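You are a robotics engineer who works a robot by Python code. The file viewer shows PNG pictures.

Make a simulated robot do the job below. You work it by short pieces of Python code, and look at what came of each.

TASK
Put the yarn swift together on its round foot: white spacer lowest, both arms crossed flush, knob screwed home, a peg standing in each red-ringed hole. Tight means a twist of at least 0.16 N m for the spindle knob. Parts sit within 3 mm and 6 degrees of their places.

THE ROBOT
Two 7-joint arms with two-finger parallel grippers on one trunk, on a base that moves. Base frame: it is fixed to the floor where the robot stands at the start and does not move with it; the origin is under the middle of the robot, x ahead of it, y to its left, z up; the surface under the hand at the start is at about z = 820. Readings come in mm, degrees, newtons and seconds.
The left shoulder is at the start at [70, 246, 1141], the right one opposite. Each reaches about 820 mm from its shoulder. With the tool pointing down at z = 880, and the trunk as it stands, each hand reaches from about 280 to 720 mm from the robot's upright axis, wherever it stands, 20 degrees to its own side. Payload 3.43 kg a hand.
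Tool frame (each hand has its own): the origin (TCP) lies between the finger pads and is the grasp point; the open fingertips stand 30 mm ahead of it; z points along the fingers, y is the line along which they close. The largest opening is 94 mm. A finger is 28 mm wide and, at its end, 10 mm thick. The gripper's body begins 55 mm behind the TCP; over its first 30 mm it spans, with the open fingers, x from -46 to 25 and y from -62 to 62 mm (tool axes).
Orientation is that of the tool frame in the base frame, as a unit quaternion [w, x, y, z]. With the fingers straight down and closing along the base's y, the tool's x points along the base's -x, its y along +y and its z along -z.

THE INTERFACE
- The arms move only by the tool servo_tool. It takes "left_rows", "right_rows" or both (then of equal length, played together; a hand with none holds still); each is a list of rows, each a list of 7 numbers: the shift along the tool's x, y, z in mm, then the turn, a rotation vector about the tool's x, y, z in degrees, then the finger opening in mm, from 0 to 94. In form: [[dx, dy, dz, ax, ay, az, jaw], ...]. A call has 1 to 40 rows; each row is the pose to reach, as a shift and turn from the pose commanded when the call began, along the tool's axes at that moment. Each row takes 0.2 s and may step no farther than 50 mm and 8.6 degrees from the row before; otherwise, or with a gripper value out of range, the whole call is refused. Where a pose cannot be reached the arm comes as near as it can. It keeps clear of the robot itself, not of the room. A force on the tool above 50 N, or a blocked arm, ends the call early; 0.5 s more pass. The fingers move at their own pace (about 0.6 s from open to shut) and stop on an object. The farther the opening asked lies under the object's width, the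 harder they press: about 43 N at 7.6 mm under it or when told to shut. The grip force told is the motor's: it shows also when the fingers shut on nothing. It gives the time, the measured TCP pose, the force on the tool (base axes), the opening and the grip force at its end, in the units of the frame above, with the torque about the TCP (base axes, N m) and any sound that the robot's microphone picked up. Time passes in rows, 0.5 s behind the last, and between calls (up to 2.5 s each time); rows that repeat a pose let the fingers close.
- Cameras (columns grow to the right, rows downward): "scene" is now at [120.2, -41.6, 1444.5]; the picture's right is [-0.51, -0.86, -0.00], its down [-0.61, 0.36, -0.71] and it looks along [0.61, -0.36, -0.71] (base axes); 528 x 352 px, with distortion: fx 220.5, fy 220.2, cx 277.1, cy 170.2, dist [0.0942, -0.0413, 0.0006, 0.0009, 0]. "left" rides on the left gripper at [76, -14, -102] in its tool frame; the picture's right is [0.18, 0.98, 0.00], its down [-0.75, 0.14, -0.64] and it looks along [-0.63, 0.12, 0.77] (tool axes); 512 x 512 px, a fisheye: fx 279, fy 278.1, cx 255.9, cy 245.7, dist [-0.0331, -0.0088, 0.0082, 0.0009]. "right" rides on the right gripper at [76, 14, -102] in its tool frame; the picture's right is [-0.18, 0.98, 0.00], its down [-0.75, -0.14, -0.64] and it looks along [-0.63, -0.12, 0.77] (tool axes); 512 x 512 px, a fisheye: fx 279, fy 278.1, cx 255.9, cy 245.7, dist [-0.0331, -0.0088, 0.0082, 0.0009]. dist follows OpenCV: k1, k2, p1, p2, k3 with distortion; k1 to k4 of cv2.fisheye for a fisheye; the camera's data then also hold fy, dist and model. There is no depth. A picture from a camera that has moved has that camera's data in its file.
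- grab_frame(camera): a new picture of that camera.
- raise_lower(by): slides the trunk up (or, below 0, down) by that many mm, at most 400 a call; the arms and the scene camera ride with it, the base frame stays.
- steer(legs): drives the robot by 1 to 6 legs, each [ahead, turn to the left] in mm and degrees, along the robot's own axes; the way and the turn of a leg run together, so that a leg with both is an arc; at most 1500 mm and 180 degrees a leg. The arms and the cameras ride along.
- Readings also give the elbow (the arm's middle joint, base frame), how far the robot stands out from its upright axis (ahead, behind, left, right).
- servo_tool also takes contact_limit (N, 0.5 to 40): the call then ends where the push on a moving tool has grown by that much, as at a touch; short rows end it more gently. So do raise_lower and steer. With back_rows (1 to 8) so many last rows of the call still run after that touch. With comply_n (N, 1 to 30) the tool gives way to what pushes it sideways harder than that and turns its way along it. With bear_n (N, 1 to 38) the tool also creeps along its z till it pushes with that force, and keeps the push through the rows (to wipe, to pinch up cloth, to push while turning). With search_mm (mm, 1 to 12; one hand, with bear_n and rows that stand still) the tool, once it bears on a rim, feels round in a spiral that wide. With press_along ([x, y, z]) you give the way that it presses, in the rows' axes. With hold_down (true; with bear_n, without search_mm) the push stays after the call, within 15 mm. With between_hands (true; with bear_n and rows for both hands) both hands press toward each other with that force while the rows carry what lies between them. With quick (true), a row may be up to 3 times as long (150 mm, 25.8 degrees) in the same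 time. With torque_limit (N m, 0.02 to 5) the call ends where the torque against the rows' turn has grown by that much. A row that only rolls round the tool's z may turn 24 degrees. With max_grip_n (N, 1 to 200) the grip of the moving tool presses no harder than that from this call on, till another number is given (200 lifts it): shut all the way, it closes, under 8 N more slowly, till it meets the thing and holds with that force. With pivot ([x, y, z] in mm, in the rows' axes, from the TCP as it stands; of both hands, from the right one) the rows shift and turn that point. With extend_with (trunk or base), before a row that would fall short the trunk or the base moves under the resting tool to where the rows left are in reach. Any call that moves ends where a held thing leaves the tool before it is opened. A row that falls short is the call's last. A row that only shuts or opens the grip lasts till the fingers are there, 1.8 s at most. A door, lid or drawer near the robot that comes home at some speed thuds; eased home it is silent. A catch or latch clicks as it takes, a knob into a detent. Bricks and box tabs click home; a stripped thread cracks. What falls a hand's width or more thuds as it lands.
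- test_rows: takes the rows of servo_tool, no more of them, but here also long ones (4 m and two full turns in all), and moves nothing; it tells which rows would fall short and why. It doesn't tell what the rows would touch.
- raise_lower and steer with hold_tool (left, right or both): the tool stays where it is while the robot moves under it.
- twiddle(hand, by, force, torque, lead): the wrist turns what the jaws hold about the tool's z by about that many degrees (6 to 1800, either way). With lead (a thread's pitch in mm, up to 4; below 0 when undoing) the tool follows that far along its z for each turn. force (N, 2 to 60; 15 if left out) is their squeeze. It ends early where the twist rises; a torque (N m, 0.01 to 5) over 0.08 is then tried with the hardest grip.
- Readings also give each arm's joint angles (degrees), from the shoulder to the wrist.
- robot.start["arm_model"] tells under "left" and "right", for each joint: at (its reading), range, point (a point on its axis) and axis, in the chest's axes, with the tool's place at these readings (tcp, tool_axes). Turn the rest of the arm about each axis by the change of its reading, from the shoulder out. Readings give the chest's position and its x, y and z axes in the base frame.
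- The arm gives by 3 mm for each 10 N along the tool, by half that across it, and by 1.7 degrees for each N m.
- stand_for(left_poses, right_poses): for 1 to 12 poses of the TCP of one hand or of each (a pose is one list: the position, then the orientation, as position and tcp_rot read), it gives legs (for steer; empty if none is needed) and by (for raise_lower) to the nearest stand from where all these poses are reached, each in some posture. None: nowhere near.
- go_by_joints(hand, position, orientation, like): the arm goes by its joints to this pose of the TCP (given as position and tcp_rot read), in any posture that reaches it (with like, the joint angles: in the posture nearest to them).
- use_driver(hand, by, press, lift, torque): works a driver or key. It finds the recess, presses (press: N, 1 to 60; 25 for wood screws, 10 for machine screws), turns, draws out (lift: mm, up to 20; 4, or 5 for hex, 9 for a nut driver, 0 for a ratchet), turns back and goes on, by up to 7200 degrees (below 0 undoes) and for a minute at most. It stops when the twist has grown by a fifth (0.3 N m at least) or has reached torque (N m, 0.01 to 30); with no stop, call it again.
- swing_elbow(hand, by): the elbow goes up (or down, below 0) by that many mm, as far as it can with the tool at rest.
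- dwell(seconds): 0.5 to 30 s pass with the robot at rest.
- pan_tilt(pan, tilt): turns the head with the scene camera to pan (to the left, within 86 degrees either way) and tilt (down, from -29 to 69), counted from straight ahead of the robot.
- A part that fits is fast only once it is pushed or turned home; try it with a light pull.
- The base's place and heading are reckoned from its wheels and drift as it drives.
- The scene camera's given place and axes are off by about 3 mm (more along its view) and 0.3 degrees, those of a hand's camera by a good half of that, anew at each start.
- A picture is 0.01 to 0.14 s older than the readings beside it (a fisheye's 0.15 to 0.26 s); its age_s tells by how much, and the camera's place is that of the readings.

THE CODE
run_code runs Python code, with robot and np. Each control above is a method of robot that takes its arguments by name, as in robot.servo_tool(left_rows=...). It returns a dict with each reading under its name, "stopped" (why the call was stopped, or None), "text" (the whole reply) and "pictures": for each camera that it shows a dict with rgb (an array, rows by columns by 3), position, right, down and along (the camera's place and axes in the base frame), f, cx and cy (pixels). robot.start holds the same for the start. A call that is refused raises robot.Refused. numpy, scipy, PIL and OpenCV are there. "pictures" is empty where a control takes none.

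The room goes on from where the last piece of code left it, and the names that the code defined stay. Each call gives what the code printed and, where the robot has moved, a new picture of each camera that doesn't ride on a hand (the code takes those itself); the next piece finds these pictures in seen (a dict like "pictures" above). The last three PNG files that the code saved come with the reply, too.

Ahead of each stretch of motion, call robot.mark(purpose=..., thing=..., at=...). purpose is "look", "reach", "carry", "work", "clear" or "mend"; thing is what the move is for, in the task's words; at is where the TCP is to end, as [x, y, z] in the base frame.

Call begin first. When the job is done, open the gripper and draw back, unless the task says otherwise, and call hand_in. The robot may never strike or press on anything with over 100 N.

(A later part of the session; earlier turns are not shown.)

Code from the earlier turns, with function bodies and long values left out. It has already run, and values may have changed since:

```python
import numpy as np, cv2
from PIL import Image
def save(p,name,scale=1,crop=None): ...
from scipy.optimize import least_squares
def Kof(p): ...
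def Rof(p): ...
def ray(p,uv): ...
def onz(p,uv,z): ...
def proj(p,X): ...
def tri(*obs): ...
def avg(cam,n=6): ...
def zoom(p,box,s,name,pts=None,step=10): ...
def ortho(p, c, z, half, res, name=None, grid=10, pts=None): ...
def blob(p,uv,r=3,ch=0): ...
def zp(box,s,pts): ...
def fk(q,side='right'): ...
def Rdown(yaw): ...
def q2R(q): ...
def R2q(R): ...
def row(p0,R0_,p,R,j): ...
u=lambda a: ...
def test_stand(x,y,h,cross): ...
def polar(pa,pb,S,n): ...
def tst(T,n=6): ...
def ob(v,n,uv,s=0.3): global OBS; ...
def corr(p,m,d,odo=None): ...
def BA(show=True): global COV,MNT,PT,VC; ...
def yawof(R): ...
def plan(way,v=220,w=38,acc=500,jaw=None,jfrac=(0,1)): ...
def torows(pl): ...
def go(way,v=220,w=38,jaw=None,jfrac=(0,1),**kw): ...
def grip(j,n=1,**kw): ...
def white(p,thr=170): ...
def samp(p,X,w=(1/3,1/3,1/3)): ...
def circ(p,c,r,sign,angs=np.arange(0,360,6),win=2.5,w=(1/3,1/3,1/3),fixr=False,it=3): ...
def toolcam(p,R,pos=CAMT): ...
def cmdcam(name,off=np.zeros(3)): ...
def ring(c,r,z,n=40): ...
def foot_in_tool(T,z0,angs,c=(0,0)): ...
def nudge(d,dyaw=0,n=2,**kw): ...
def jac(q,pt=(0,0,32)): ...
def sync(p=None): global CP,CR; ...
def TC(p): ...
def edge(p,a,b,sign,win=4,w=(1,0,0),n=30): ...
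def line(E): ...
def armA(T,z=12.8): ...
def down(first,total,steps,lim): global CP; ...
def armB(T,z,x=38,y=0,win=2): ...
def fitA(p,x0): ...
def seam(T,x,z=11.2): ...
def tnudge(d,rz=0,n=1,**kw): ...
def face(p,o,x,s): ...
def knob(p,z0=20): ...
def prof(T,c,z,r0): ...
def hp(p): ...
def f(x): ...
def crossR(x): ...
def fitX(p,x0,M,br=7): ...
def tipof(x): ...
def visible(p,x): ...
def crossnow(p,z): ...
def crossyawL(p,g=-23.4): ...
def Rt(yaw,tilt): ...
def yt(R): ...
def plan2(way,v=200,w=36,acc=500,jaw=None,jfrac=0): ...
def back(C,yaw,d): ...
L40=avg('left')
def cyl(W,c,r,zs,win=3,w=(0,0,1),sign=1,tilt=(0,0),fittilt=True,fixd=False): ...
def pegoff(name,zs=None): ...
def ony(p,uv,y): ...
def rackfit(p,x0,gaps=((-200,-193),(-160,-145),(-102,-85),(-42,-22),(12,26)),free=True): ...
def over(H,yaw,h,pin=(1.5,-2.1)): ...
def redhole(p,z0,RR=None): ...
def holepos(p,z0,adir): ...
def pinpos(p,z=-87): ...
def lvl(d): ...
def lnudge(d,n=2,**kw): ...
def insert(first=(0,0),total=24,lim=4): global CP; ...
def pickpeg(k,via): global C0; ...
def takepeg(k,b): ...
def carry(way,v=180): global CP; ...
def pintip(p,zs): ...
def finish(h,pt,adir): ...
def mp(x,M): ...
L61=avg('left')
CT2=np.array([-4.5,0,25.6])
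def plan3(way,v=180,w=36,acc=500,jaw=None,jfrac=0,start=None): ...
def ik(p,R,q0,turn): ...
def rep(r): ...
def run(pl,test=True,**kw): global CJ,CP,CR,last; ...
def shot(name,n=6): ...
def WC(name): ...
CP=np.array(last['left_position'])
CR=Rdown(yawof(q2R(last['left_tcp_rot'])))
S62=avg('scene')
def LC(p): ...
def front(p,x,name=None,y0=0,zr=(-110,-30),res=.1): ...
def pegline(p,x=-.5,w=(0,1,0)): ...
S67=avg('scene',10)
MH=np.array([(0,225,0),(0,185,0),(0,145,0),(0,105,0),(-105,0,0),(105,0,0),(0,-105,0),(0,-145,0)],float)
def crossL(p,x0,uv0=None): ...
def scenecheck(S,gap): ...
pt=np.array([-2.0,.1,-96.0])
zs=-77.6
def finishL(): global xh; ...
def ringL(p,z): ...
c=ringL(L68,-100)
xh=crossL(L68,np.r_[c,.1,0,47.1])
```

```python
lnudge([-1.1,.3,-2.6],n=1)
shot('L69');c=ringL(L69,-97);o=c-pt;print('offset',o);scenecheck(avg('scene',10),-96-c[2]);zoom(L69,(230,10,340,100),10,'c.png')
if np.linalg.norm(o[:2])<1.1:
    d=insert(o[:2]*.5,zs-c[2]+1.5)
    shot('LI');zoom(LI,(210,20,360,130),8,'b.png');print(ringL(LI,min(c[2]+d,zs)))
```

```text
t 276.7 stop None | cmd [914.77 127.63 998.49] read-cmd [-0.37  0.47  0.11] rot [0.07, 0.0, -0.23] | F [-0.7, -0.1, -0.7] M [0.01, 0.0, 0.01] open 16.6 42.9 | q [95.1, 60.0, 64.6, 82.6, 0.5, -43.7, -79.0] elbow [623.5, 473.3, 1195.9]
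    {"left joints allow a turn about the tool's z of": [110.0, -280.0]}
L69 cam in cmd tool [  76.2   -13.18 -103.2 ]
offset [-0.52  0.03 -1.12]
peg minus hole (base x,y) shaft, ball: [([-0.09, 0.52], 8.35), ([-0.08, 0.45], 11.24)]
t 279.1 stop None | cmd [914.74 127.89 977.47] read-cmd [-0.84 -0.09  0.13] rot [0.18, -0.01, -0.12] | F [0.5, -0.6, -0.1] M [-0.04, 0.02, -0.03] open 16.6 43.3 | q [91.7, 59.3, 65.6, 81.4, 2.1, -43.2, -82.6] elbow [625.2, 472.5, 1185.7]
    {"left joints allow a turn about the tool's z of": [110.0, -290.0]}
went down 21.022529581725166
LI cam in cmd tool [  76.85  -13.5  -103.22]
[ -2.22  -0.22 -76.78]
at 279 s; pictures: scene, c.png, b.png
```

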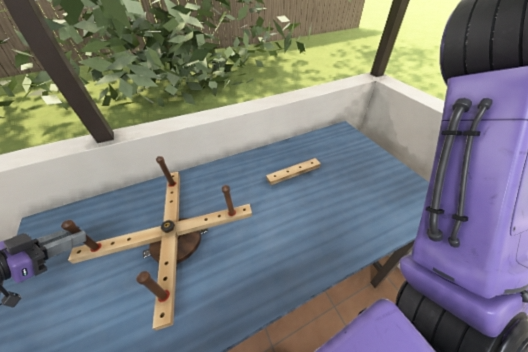

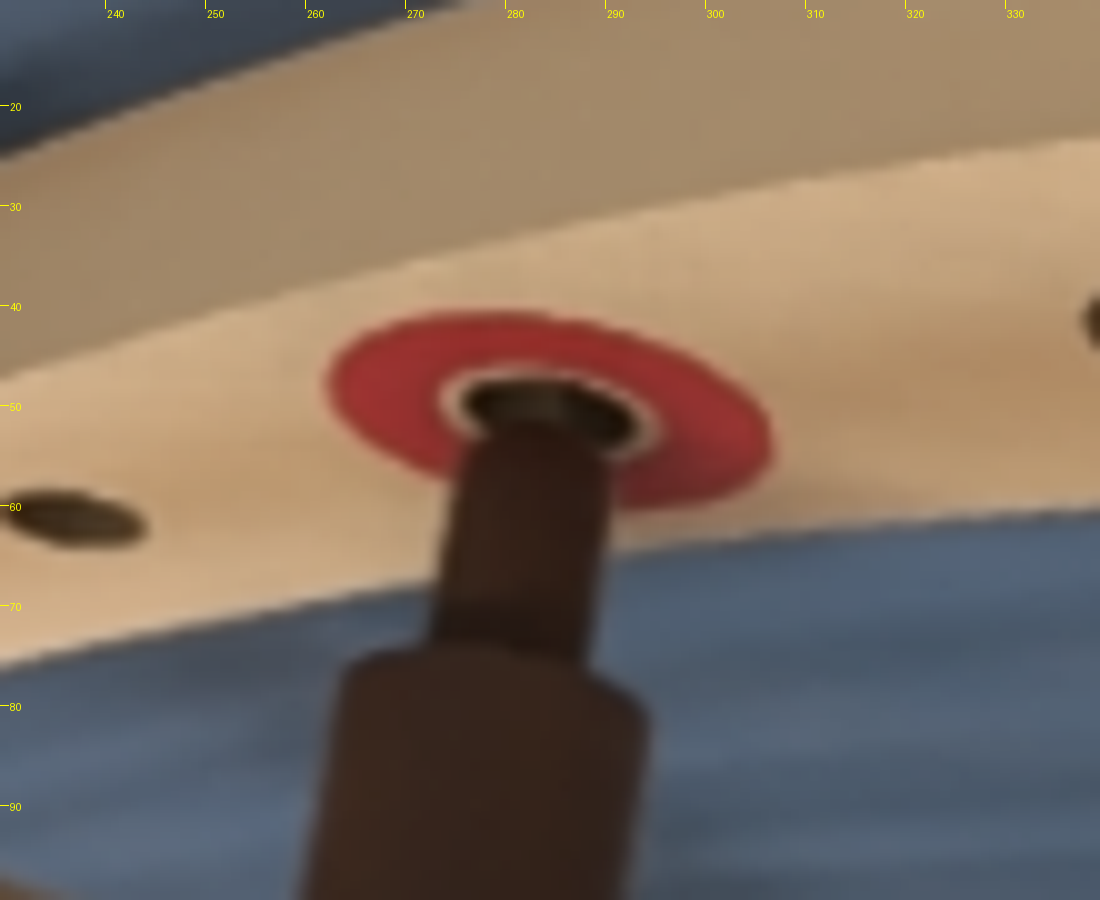

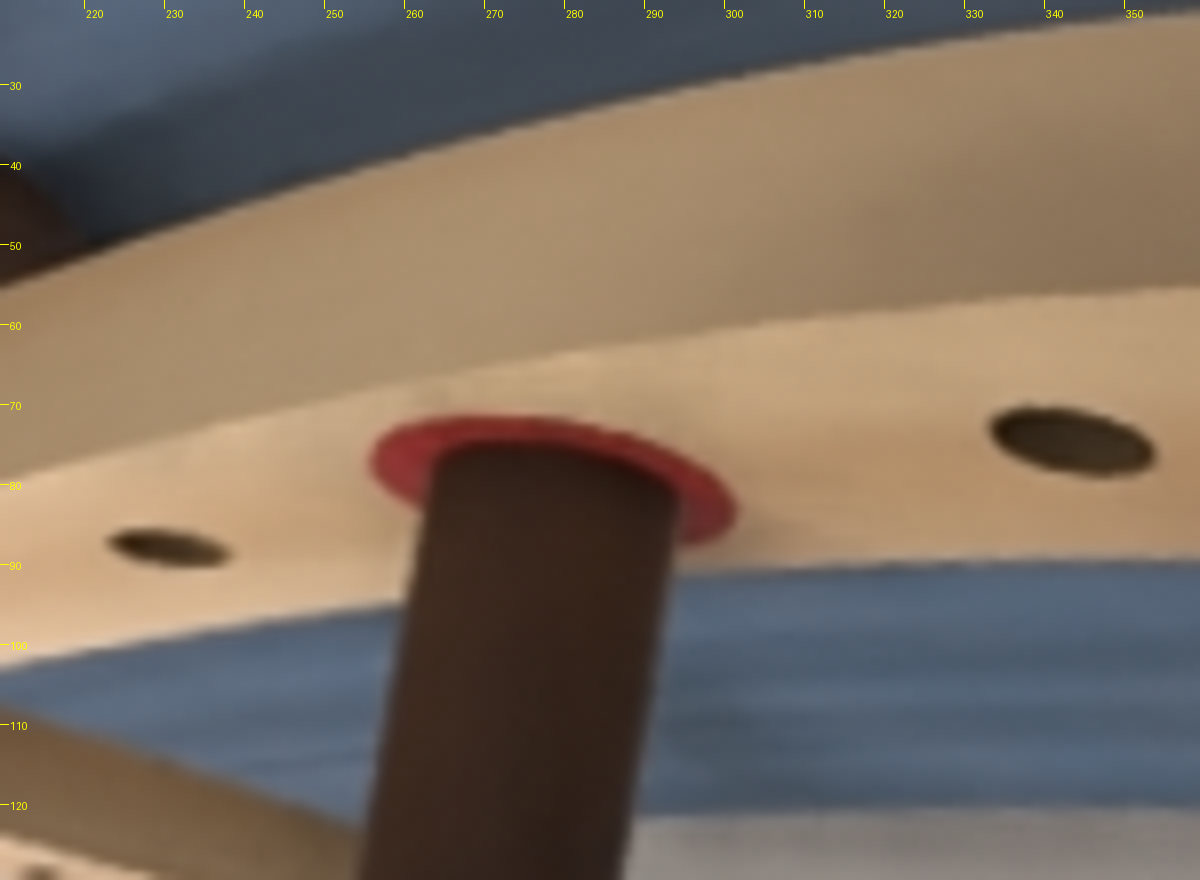

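```python
C0=CP+CR@CT2;E=C0-120*CR[:,2]+[-50,0,50]
robot.mark(purpose='clear',thing='peg',at=(E-CR@CT2).tolist())
grip(60)
run(plan3([(C0-65*CR[:,2],CR),(E,CR)],v=140))
shot('LZ');SZ=avg('scene')
Image.fromarray(LZ['rgb'][::-1,::-1]).crop((130,230,512,512)).resize((1528,1128),Image.BICUBIC).save('a.png');zoom(SZ,(40,130,340,340),5,'b.png',step=20)
Image.fromarray(np.concatenate([p['rgb'][105:141,34:70] for p in (L40,L61)],1)).resize((1152,576),Image.BICUBIC).save('c.png')
```

```text
t 279.6 stop None | cmd [914.74 127.89 977.47] read-cmd [-0.74 -0.09 -0.17] rot [-0.05, 0.06, 0.02] | F [1.2, 0.7, -0.3] M [0.02, 0.01, -0.02] open 59.4 0.0 | q [91.7, 59.3, 65.6, 81.4, 2.1, -43.2, -82.5] elbow [624.4, 470.6, 1187.1]
    {'left_mean force': [-0.58, -0.28, 0.38], 'right_mean force': [-0.03, -0.21, 0.06], "left joints allow a turn about the tool's z of": [110.0, -290.0]}
t 281.9 stop None | cmd [ 845.98  234.28 1079.7 ] read-cmd [ 0.32  0.72 -0.7 ] rot [0.07, -0.05, -0.01] | F [0.0, -0.5, -0.5] M [0.01, 0.0, 0.04] open 59.4 0.1 | q [110.2, 87.2, 64.3, 102.2, -14.6, -57.4, -58.7] elbow [519.5, 559.8, 1194.6]
    {"left joints allow a turn about the tool's z of": [110.0, -230.0]}
LZ cam in cmd tool [  78.07  -13.86 -103.83]
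at 282 s; pictures: scene, a.png, b.png, c.png
```

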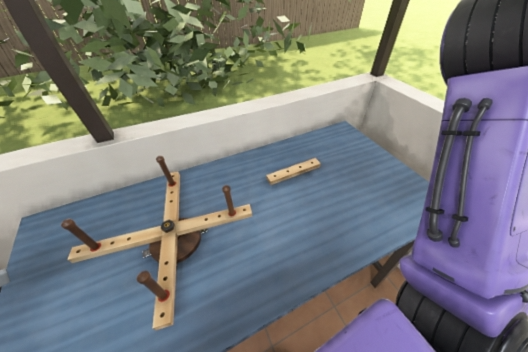

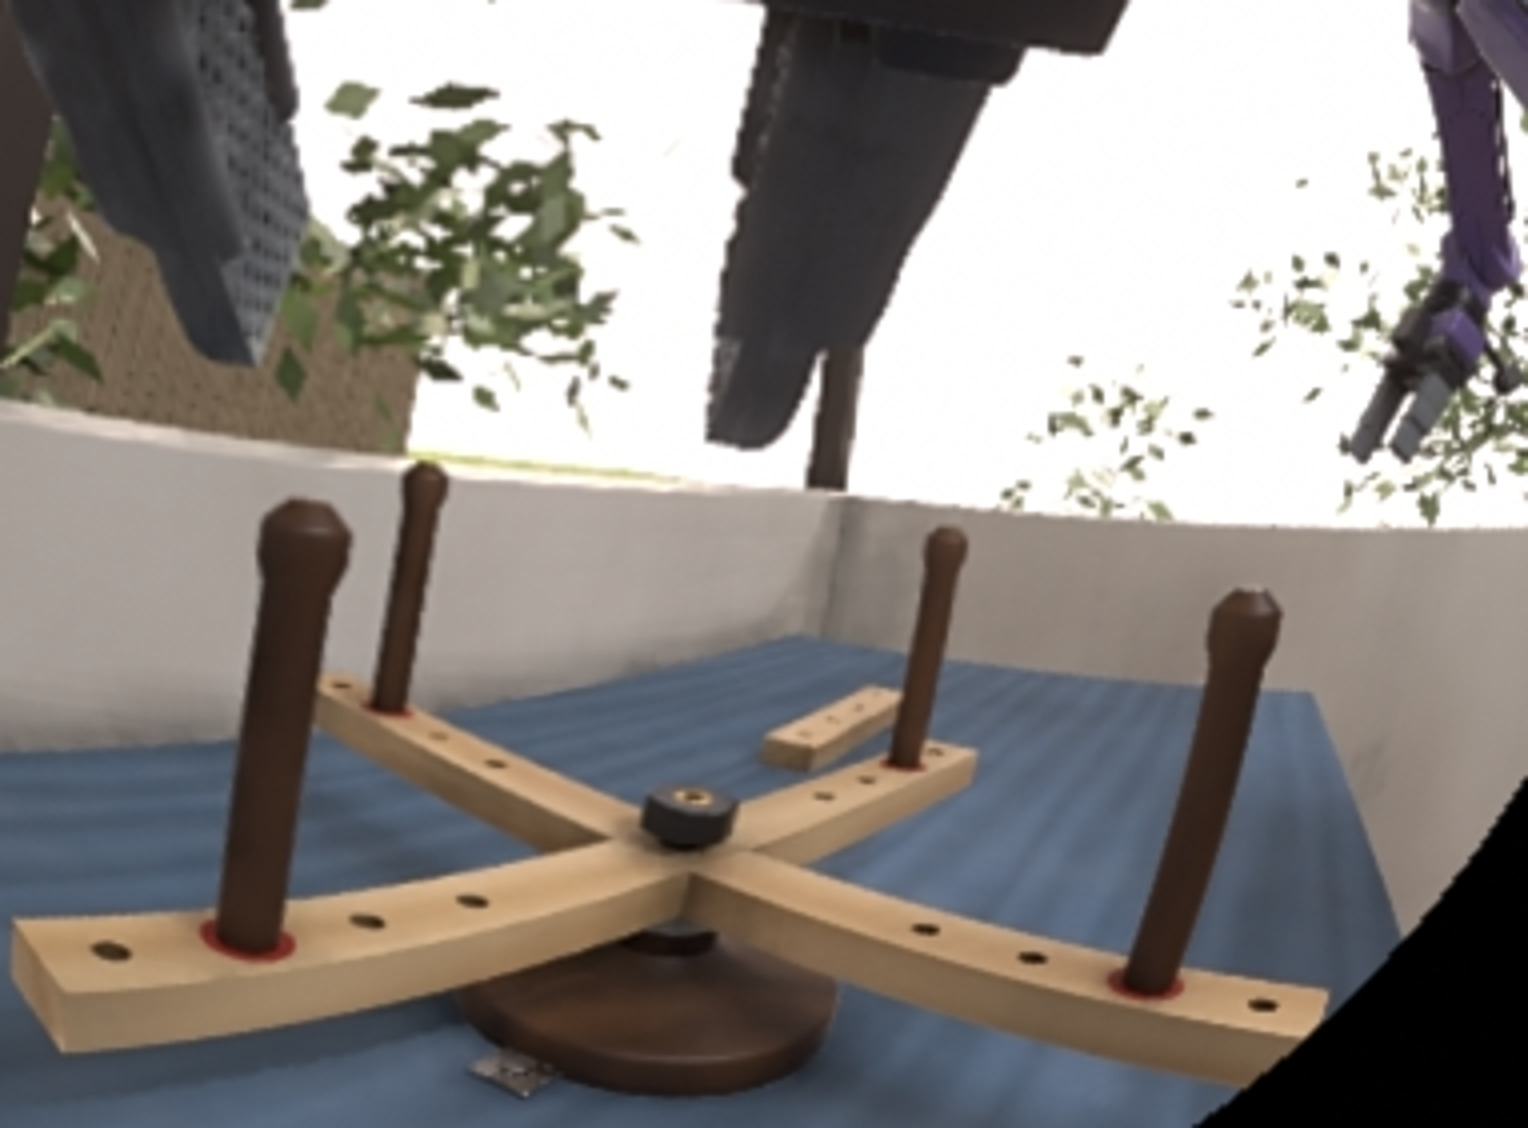

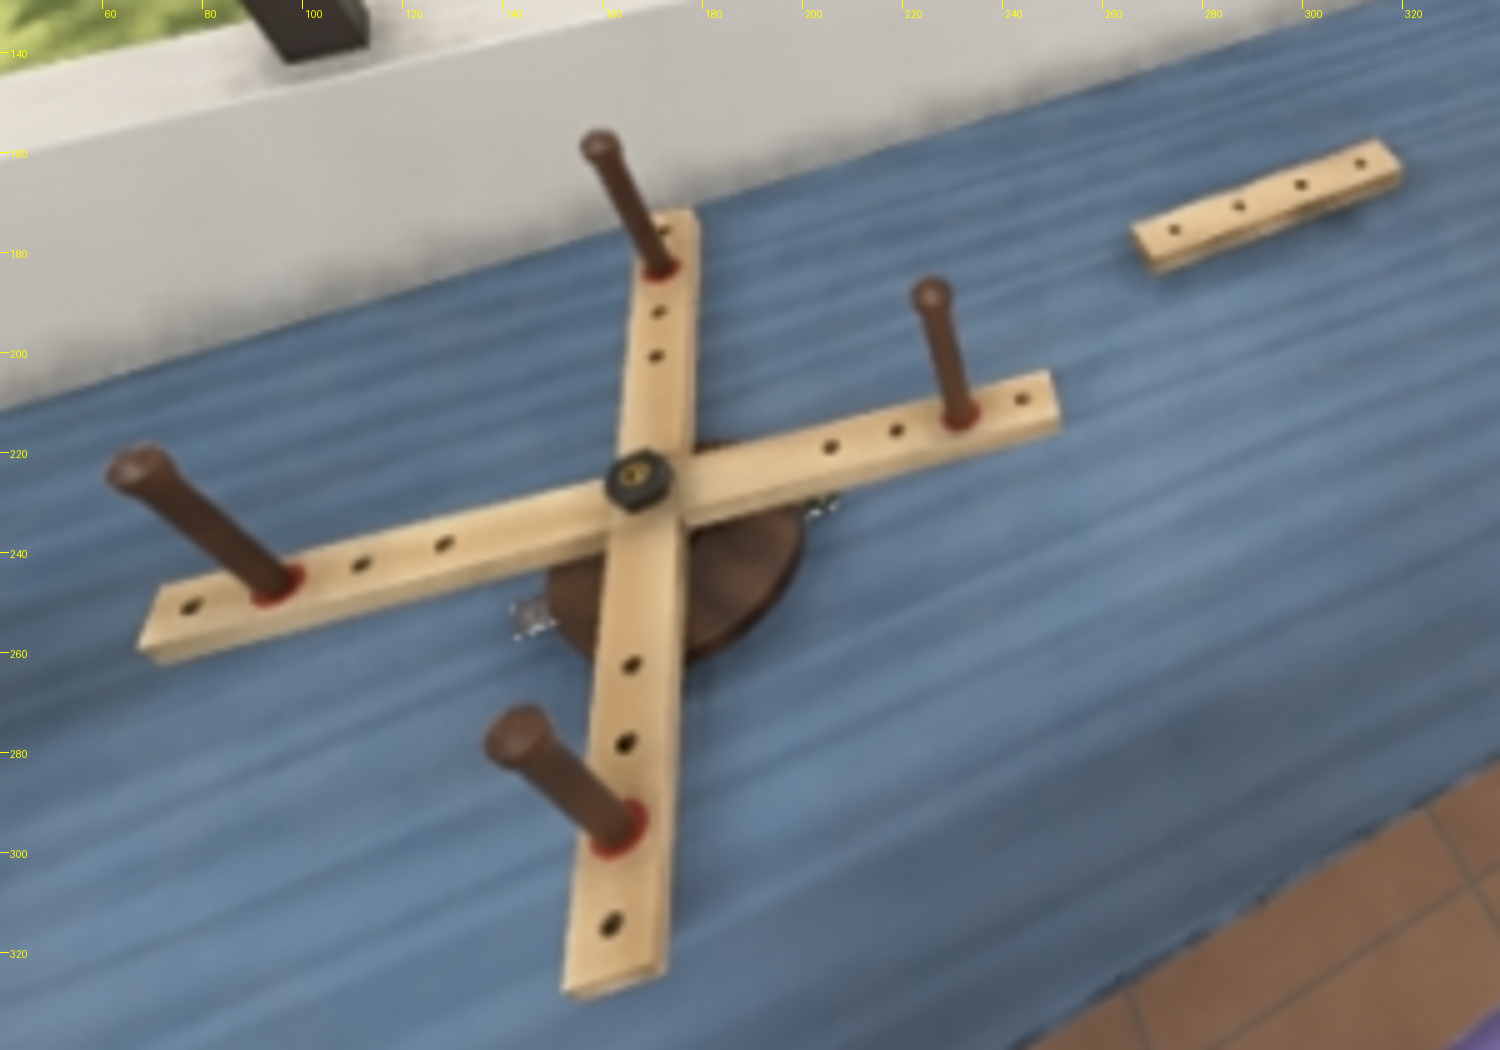

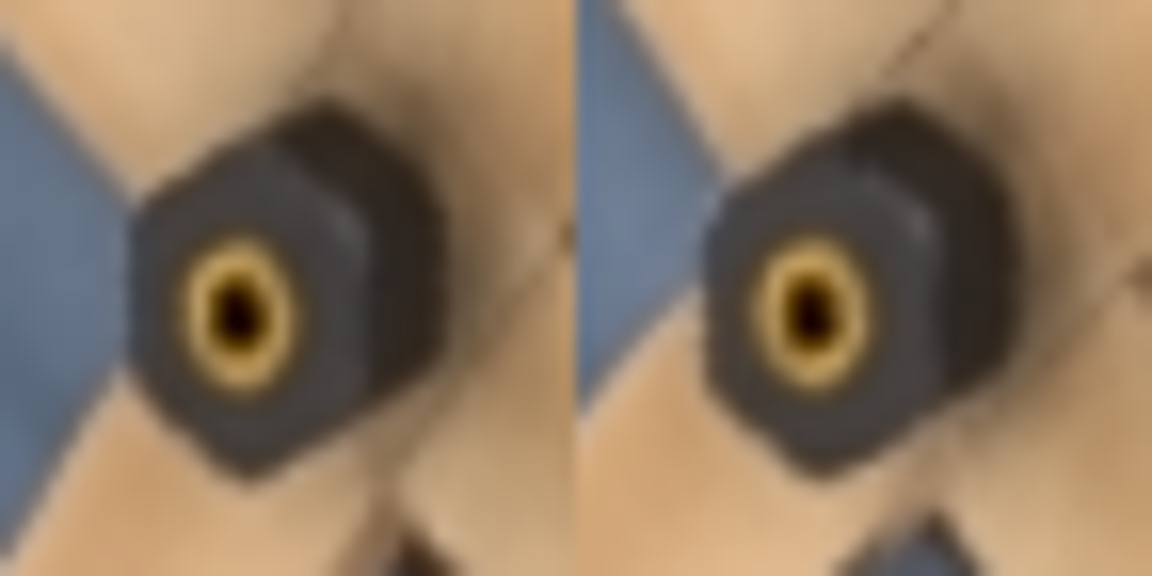

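```python
last=robot.dwell(seconds=2);rep(last)
shot('LZ');SZ=avg('scene');W=WC('LZ')
lp=lambda x,y:(511-(130+x/4-.5),511-(230+y/4-.5));sp=lambda x,y:(40+x/5-.5,130+y/5-.5)
for lb,lt,sb,st_ in (((248,940),(305,545),(277,585),(143,472)),((389,709),(424,486),(659,269),(601,149)),((905,763),(945,549),(960,415),(932,298)),((1146,984),(1244,622),(618,828),(521,740))):
    a,_=tri((W,lp(*lb)),(SZ,sp(*sb)));b,_=tri((W,lp(*lt)),(SZ,sp(*st_)));d=b-a
    print('height',d[2].round(1),'lean',np.degrees(np.arctan2(np.hypot(*d[:2]),d[2])).round(1))
```

```text
t 283.9 stop None | cmd [ 845.98  234.28 1079.7 ] read-cmd [ 0.02  0.82 -0.5 ] rot [0.03, -0.01, 0.07] | F [-0.6, 0.2, 0.1] M [0.01, 0.03, 0.03] open 59.4 0.0 | q [110.2, 87.2, 64.3, 102.2, -14.6, -57.5, -58.7] elbow [519.5, 559.8, 1194.6]
    {'left_mean force': [-0.01, 0.09, -0.01], 'right_mean force': [0.05, -0.2, 0.04]}
LZ cam in cmd tool [  78.08  -14.02 -104.08]
height 111.7 lean 0.9
height 111.3 lean 1.8
height 112.2 lean 1.0
height 114.3 lean 0.4
at 284 s; pictures: scene
```

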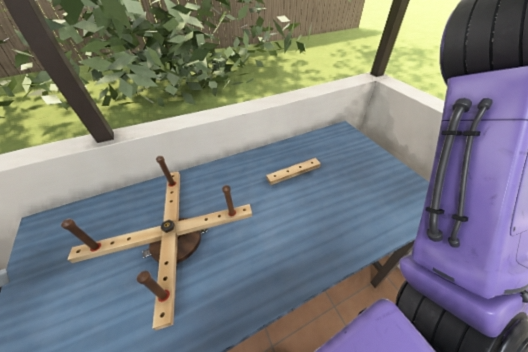

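Request:
hand_in()

```text
Handed in.
```

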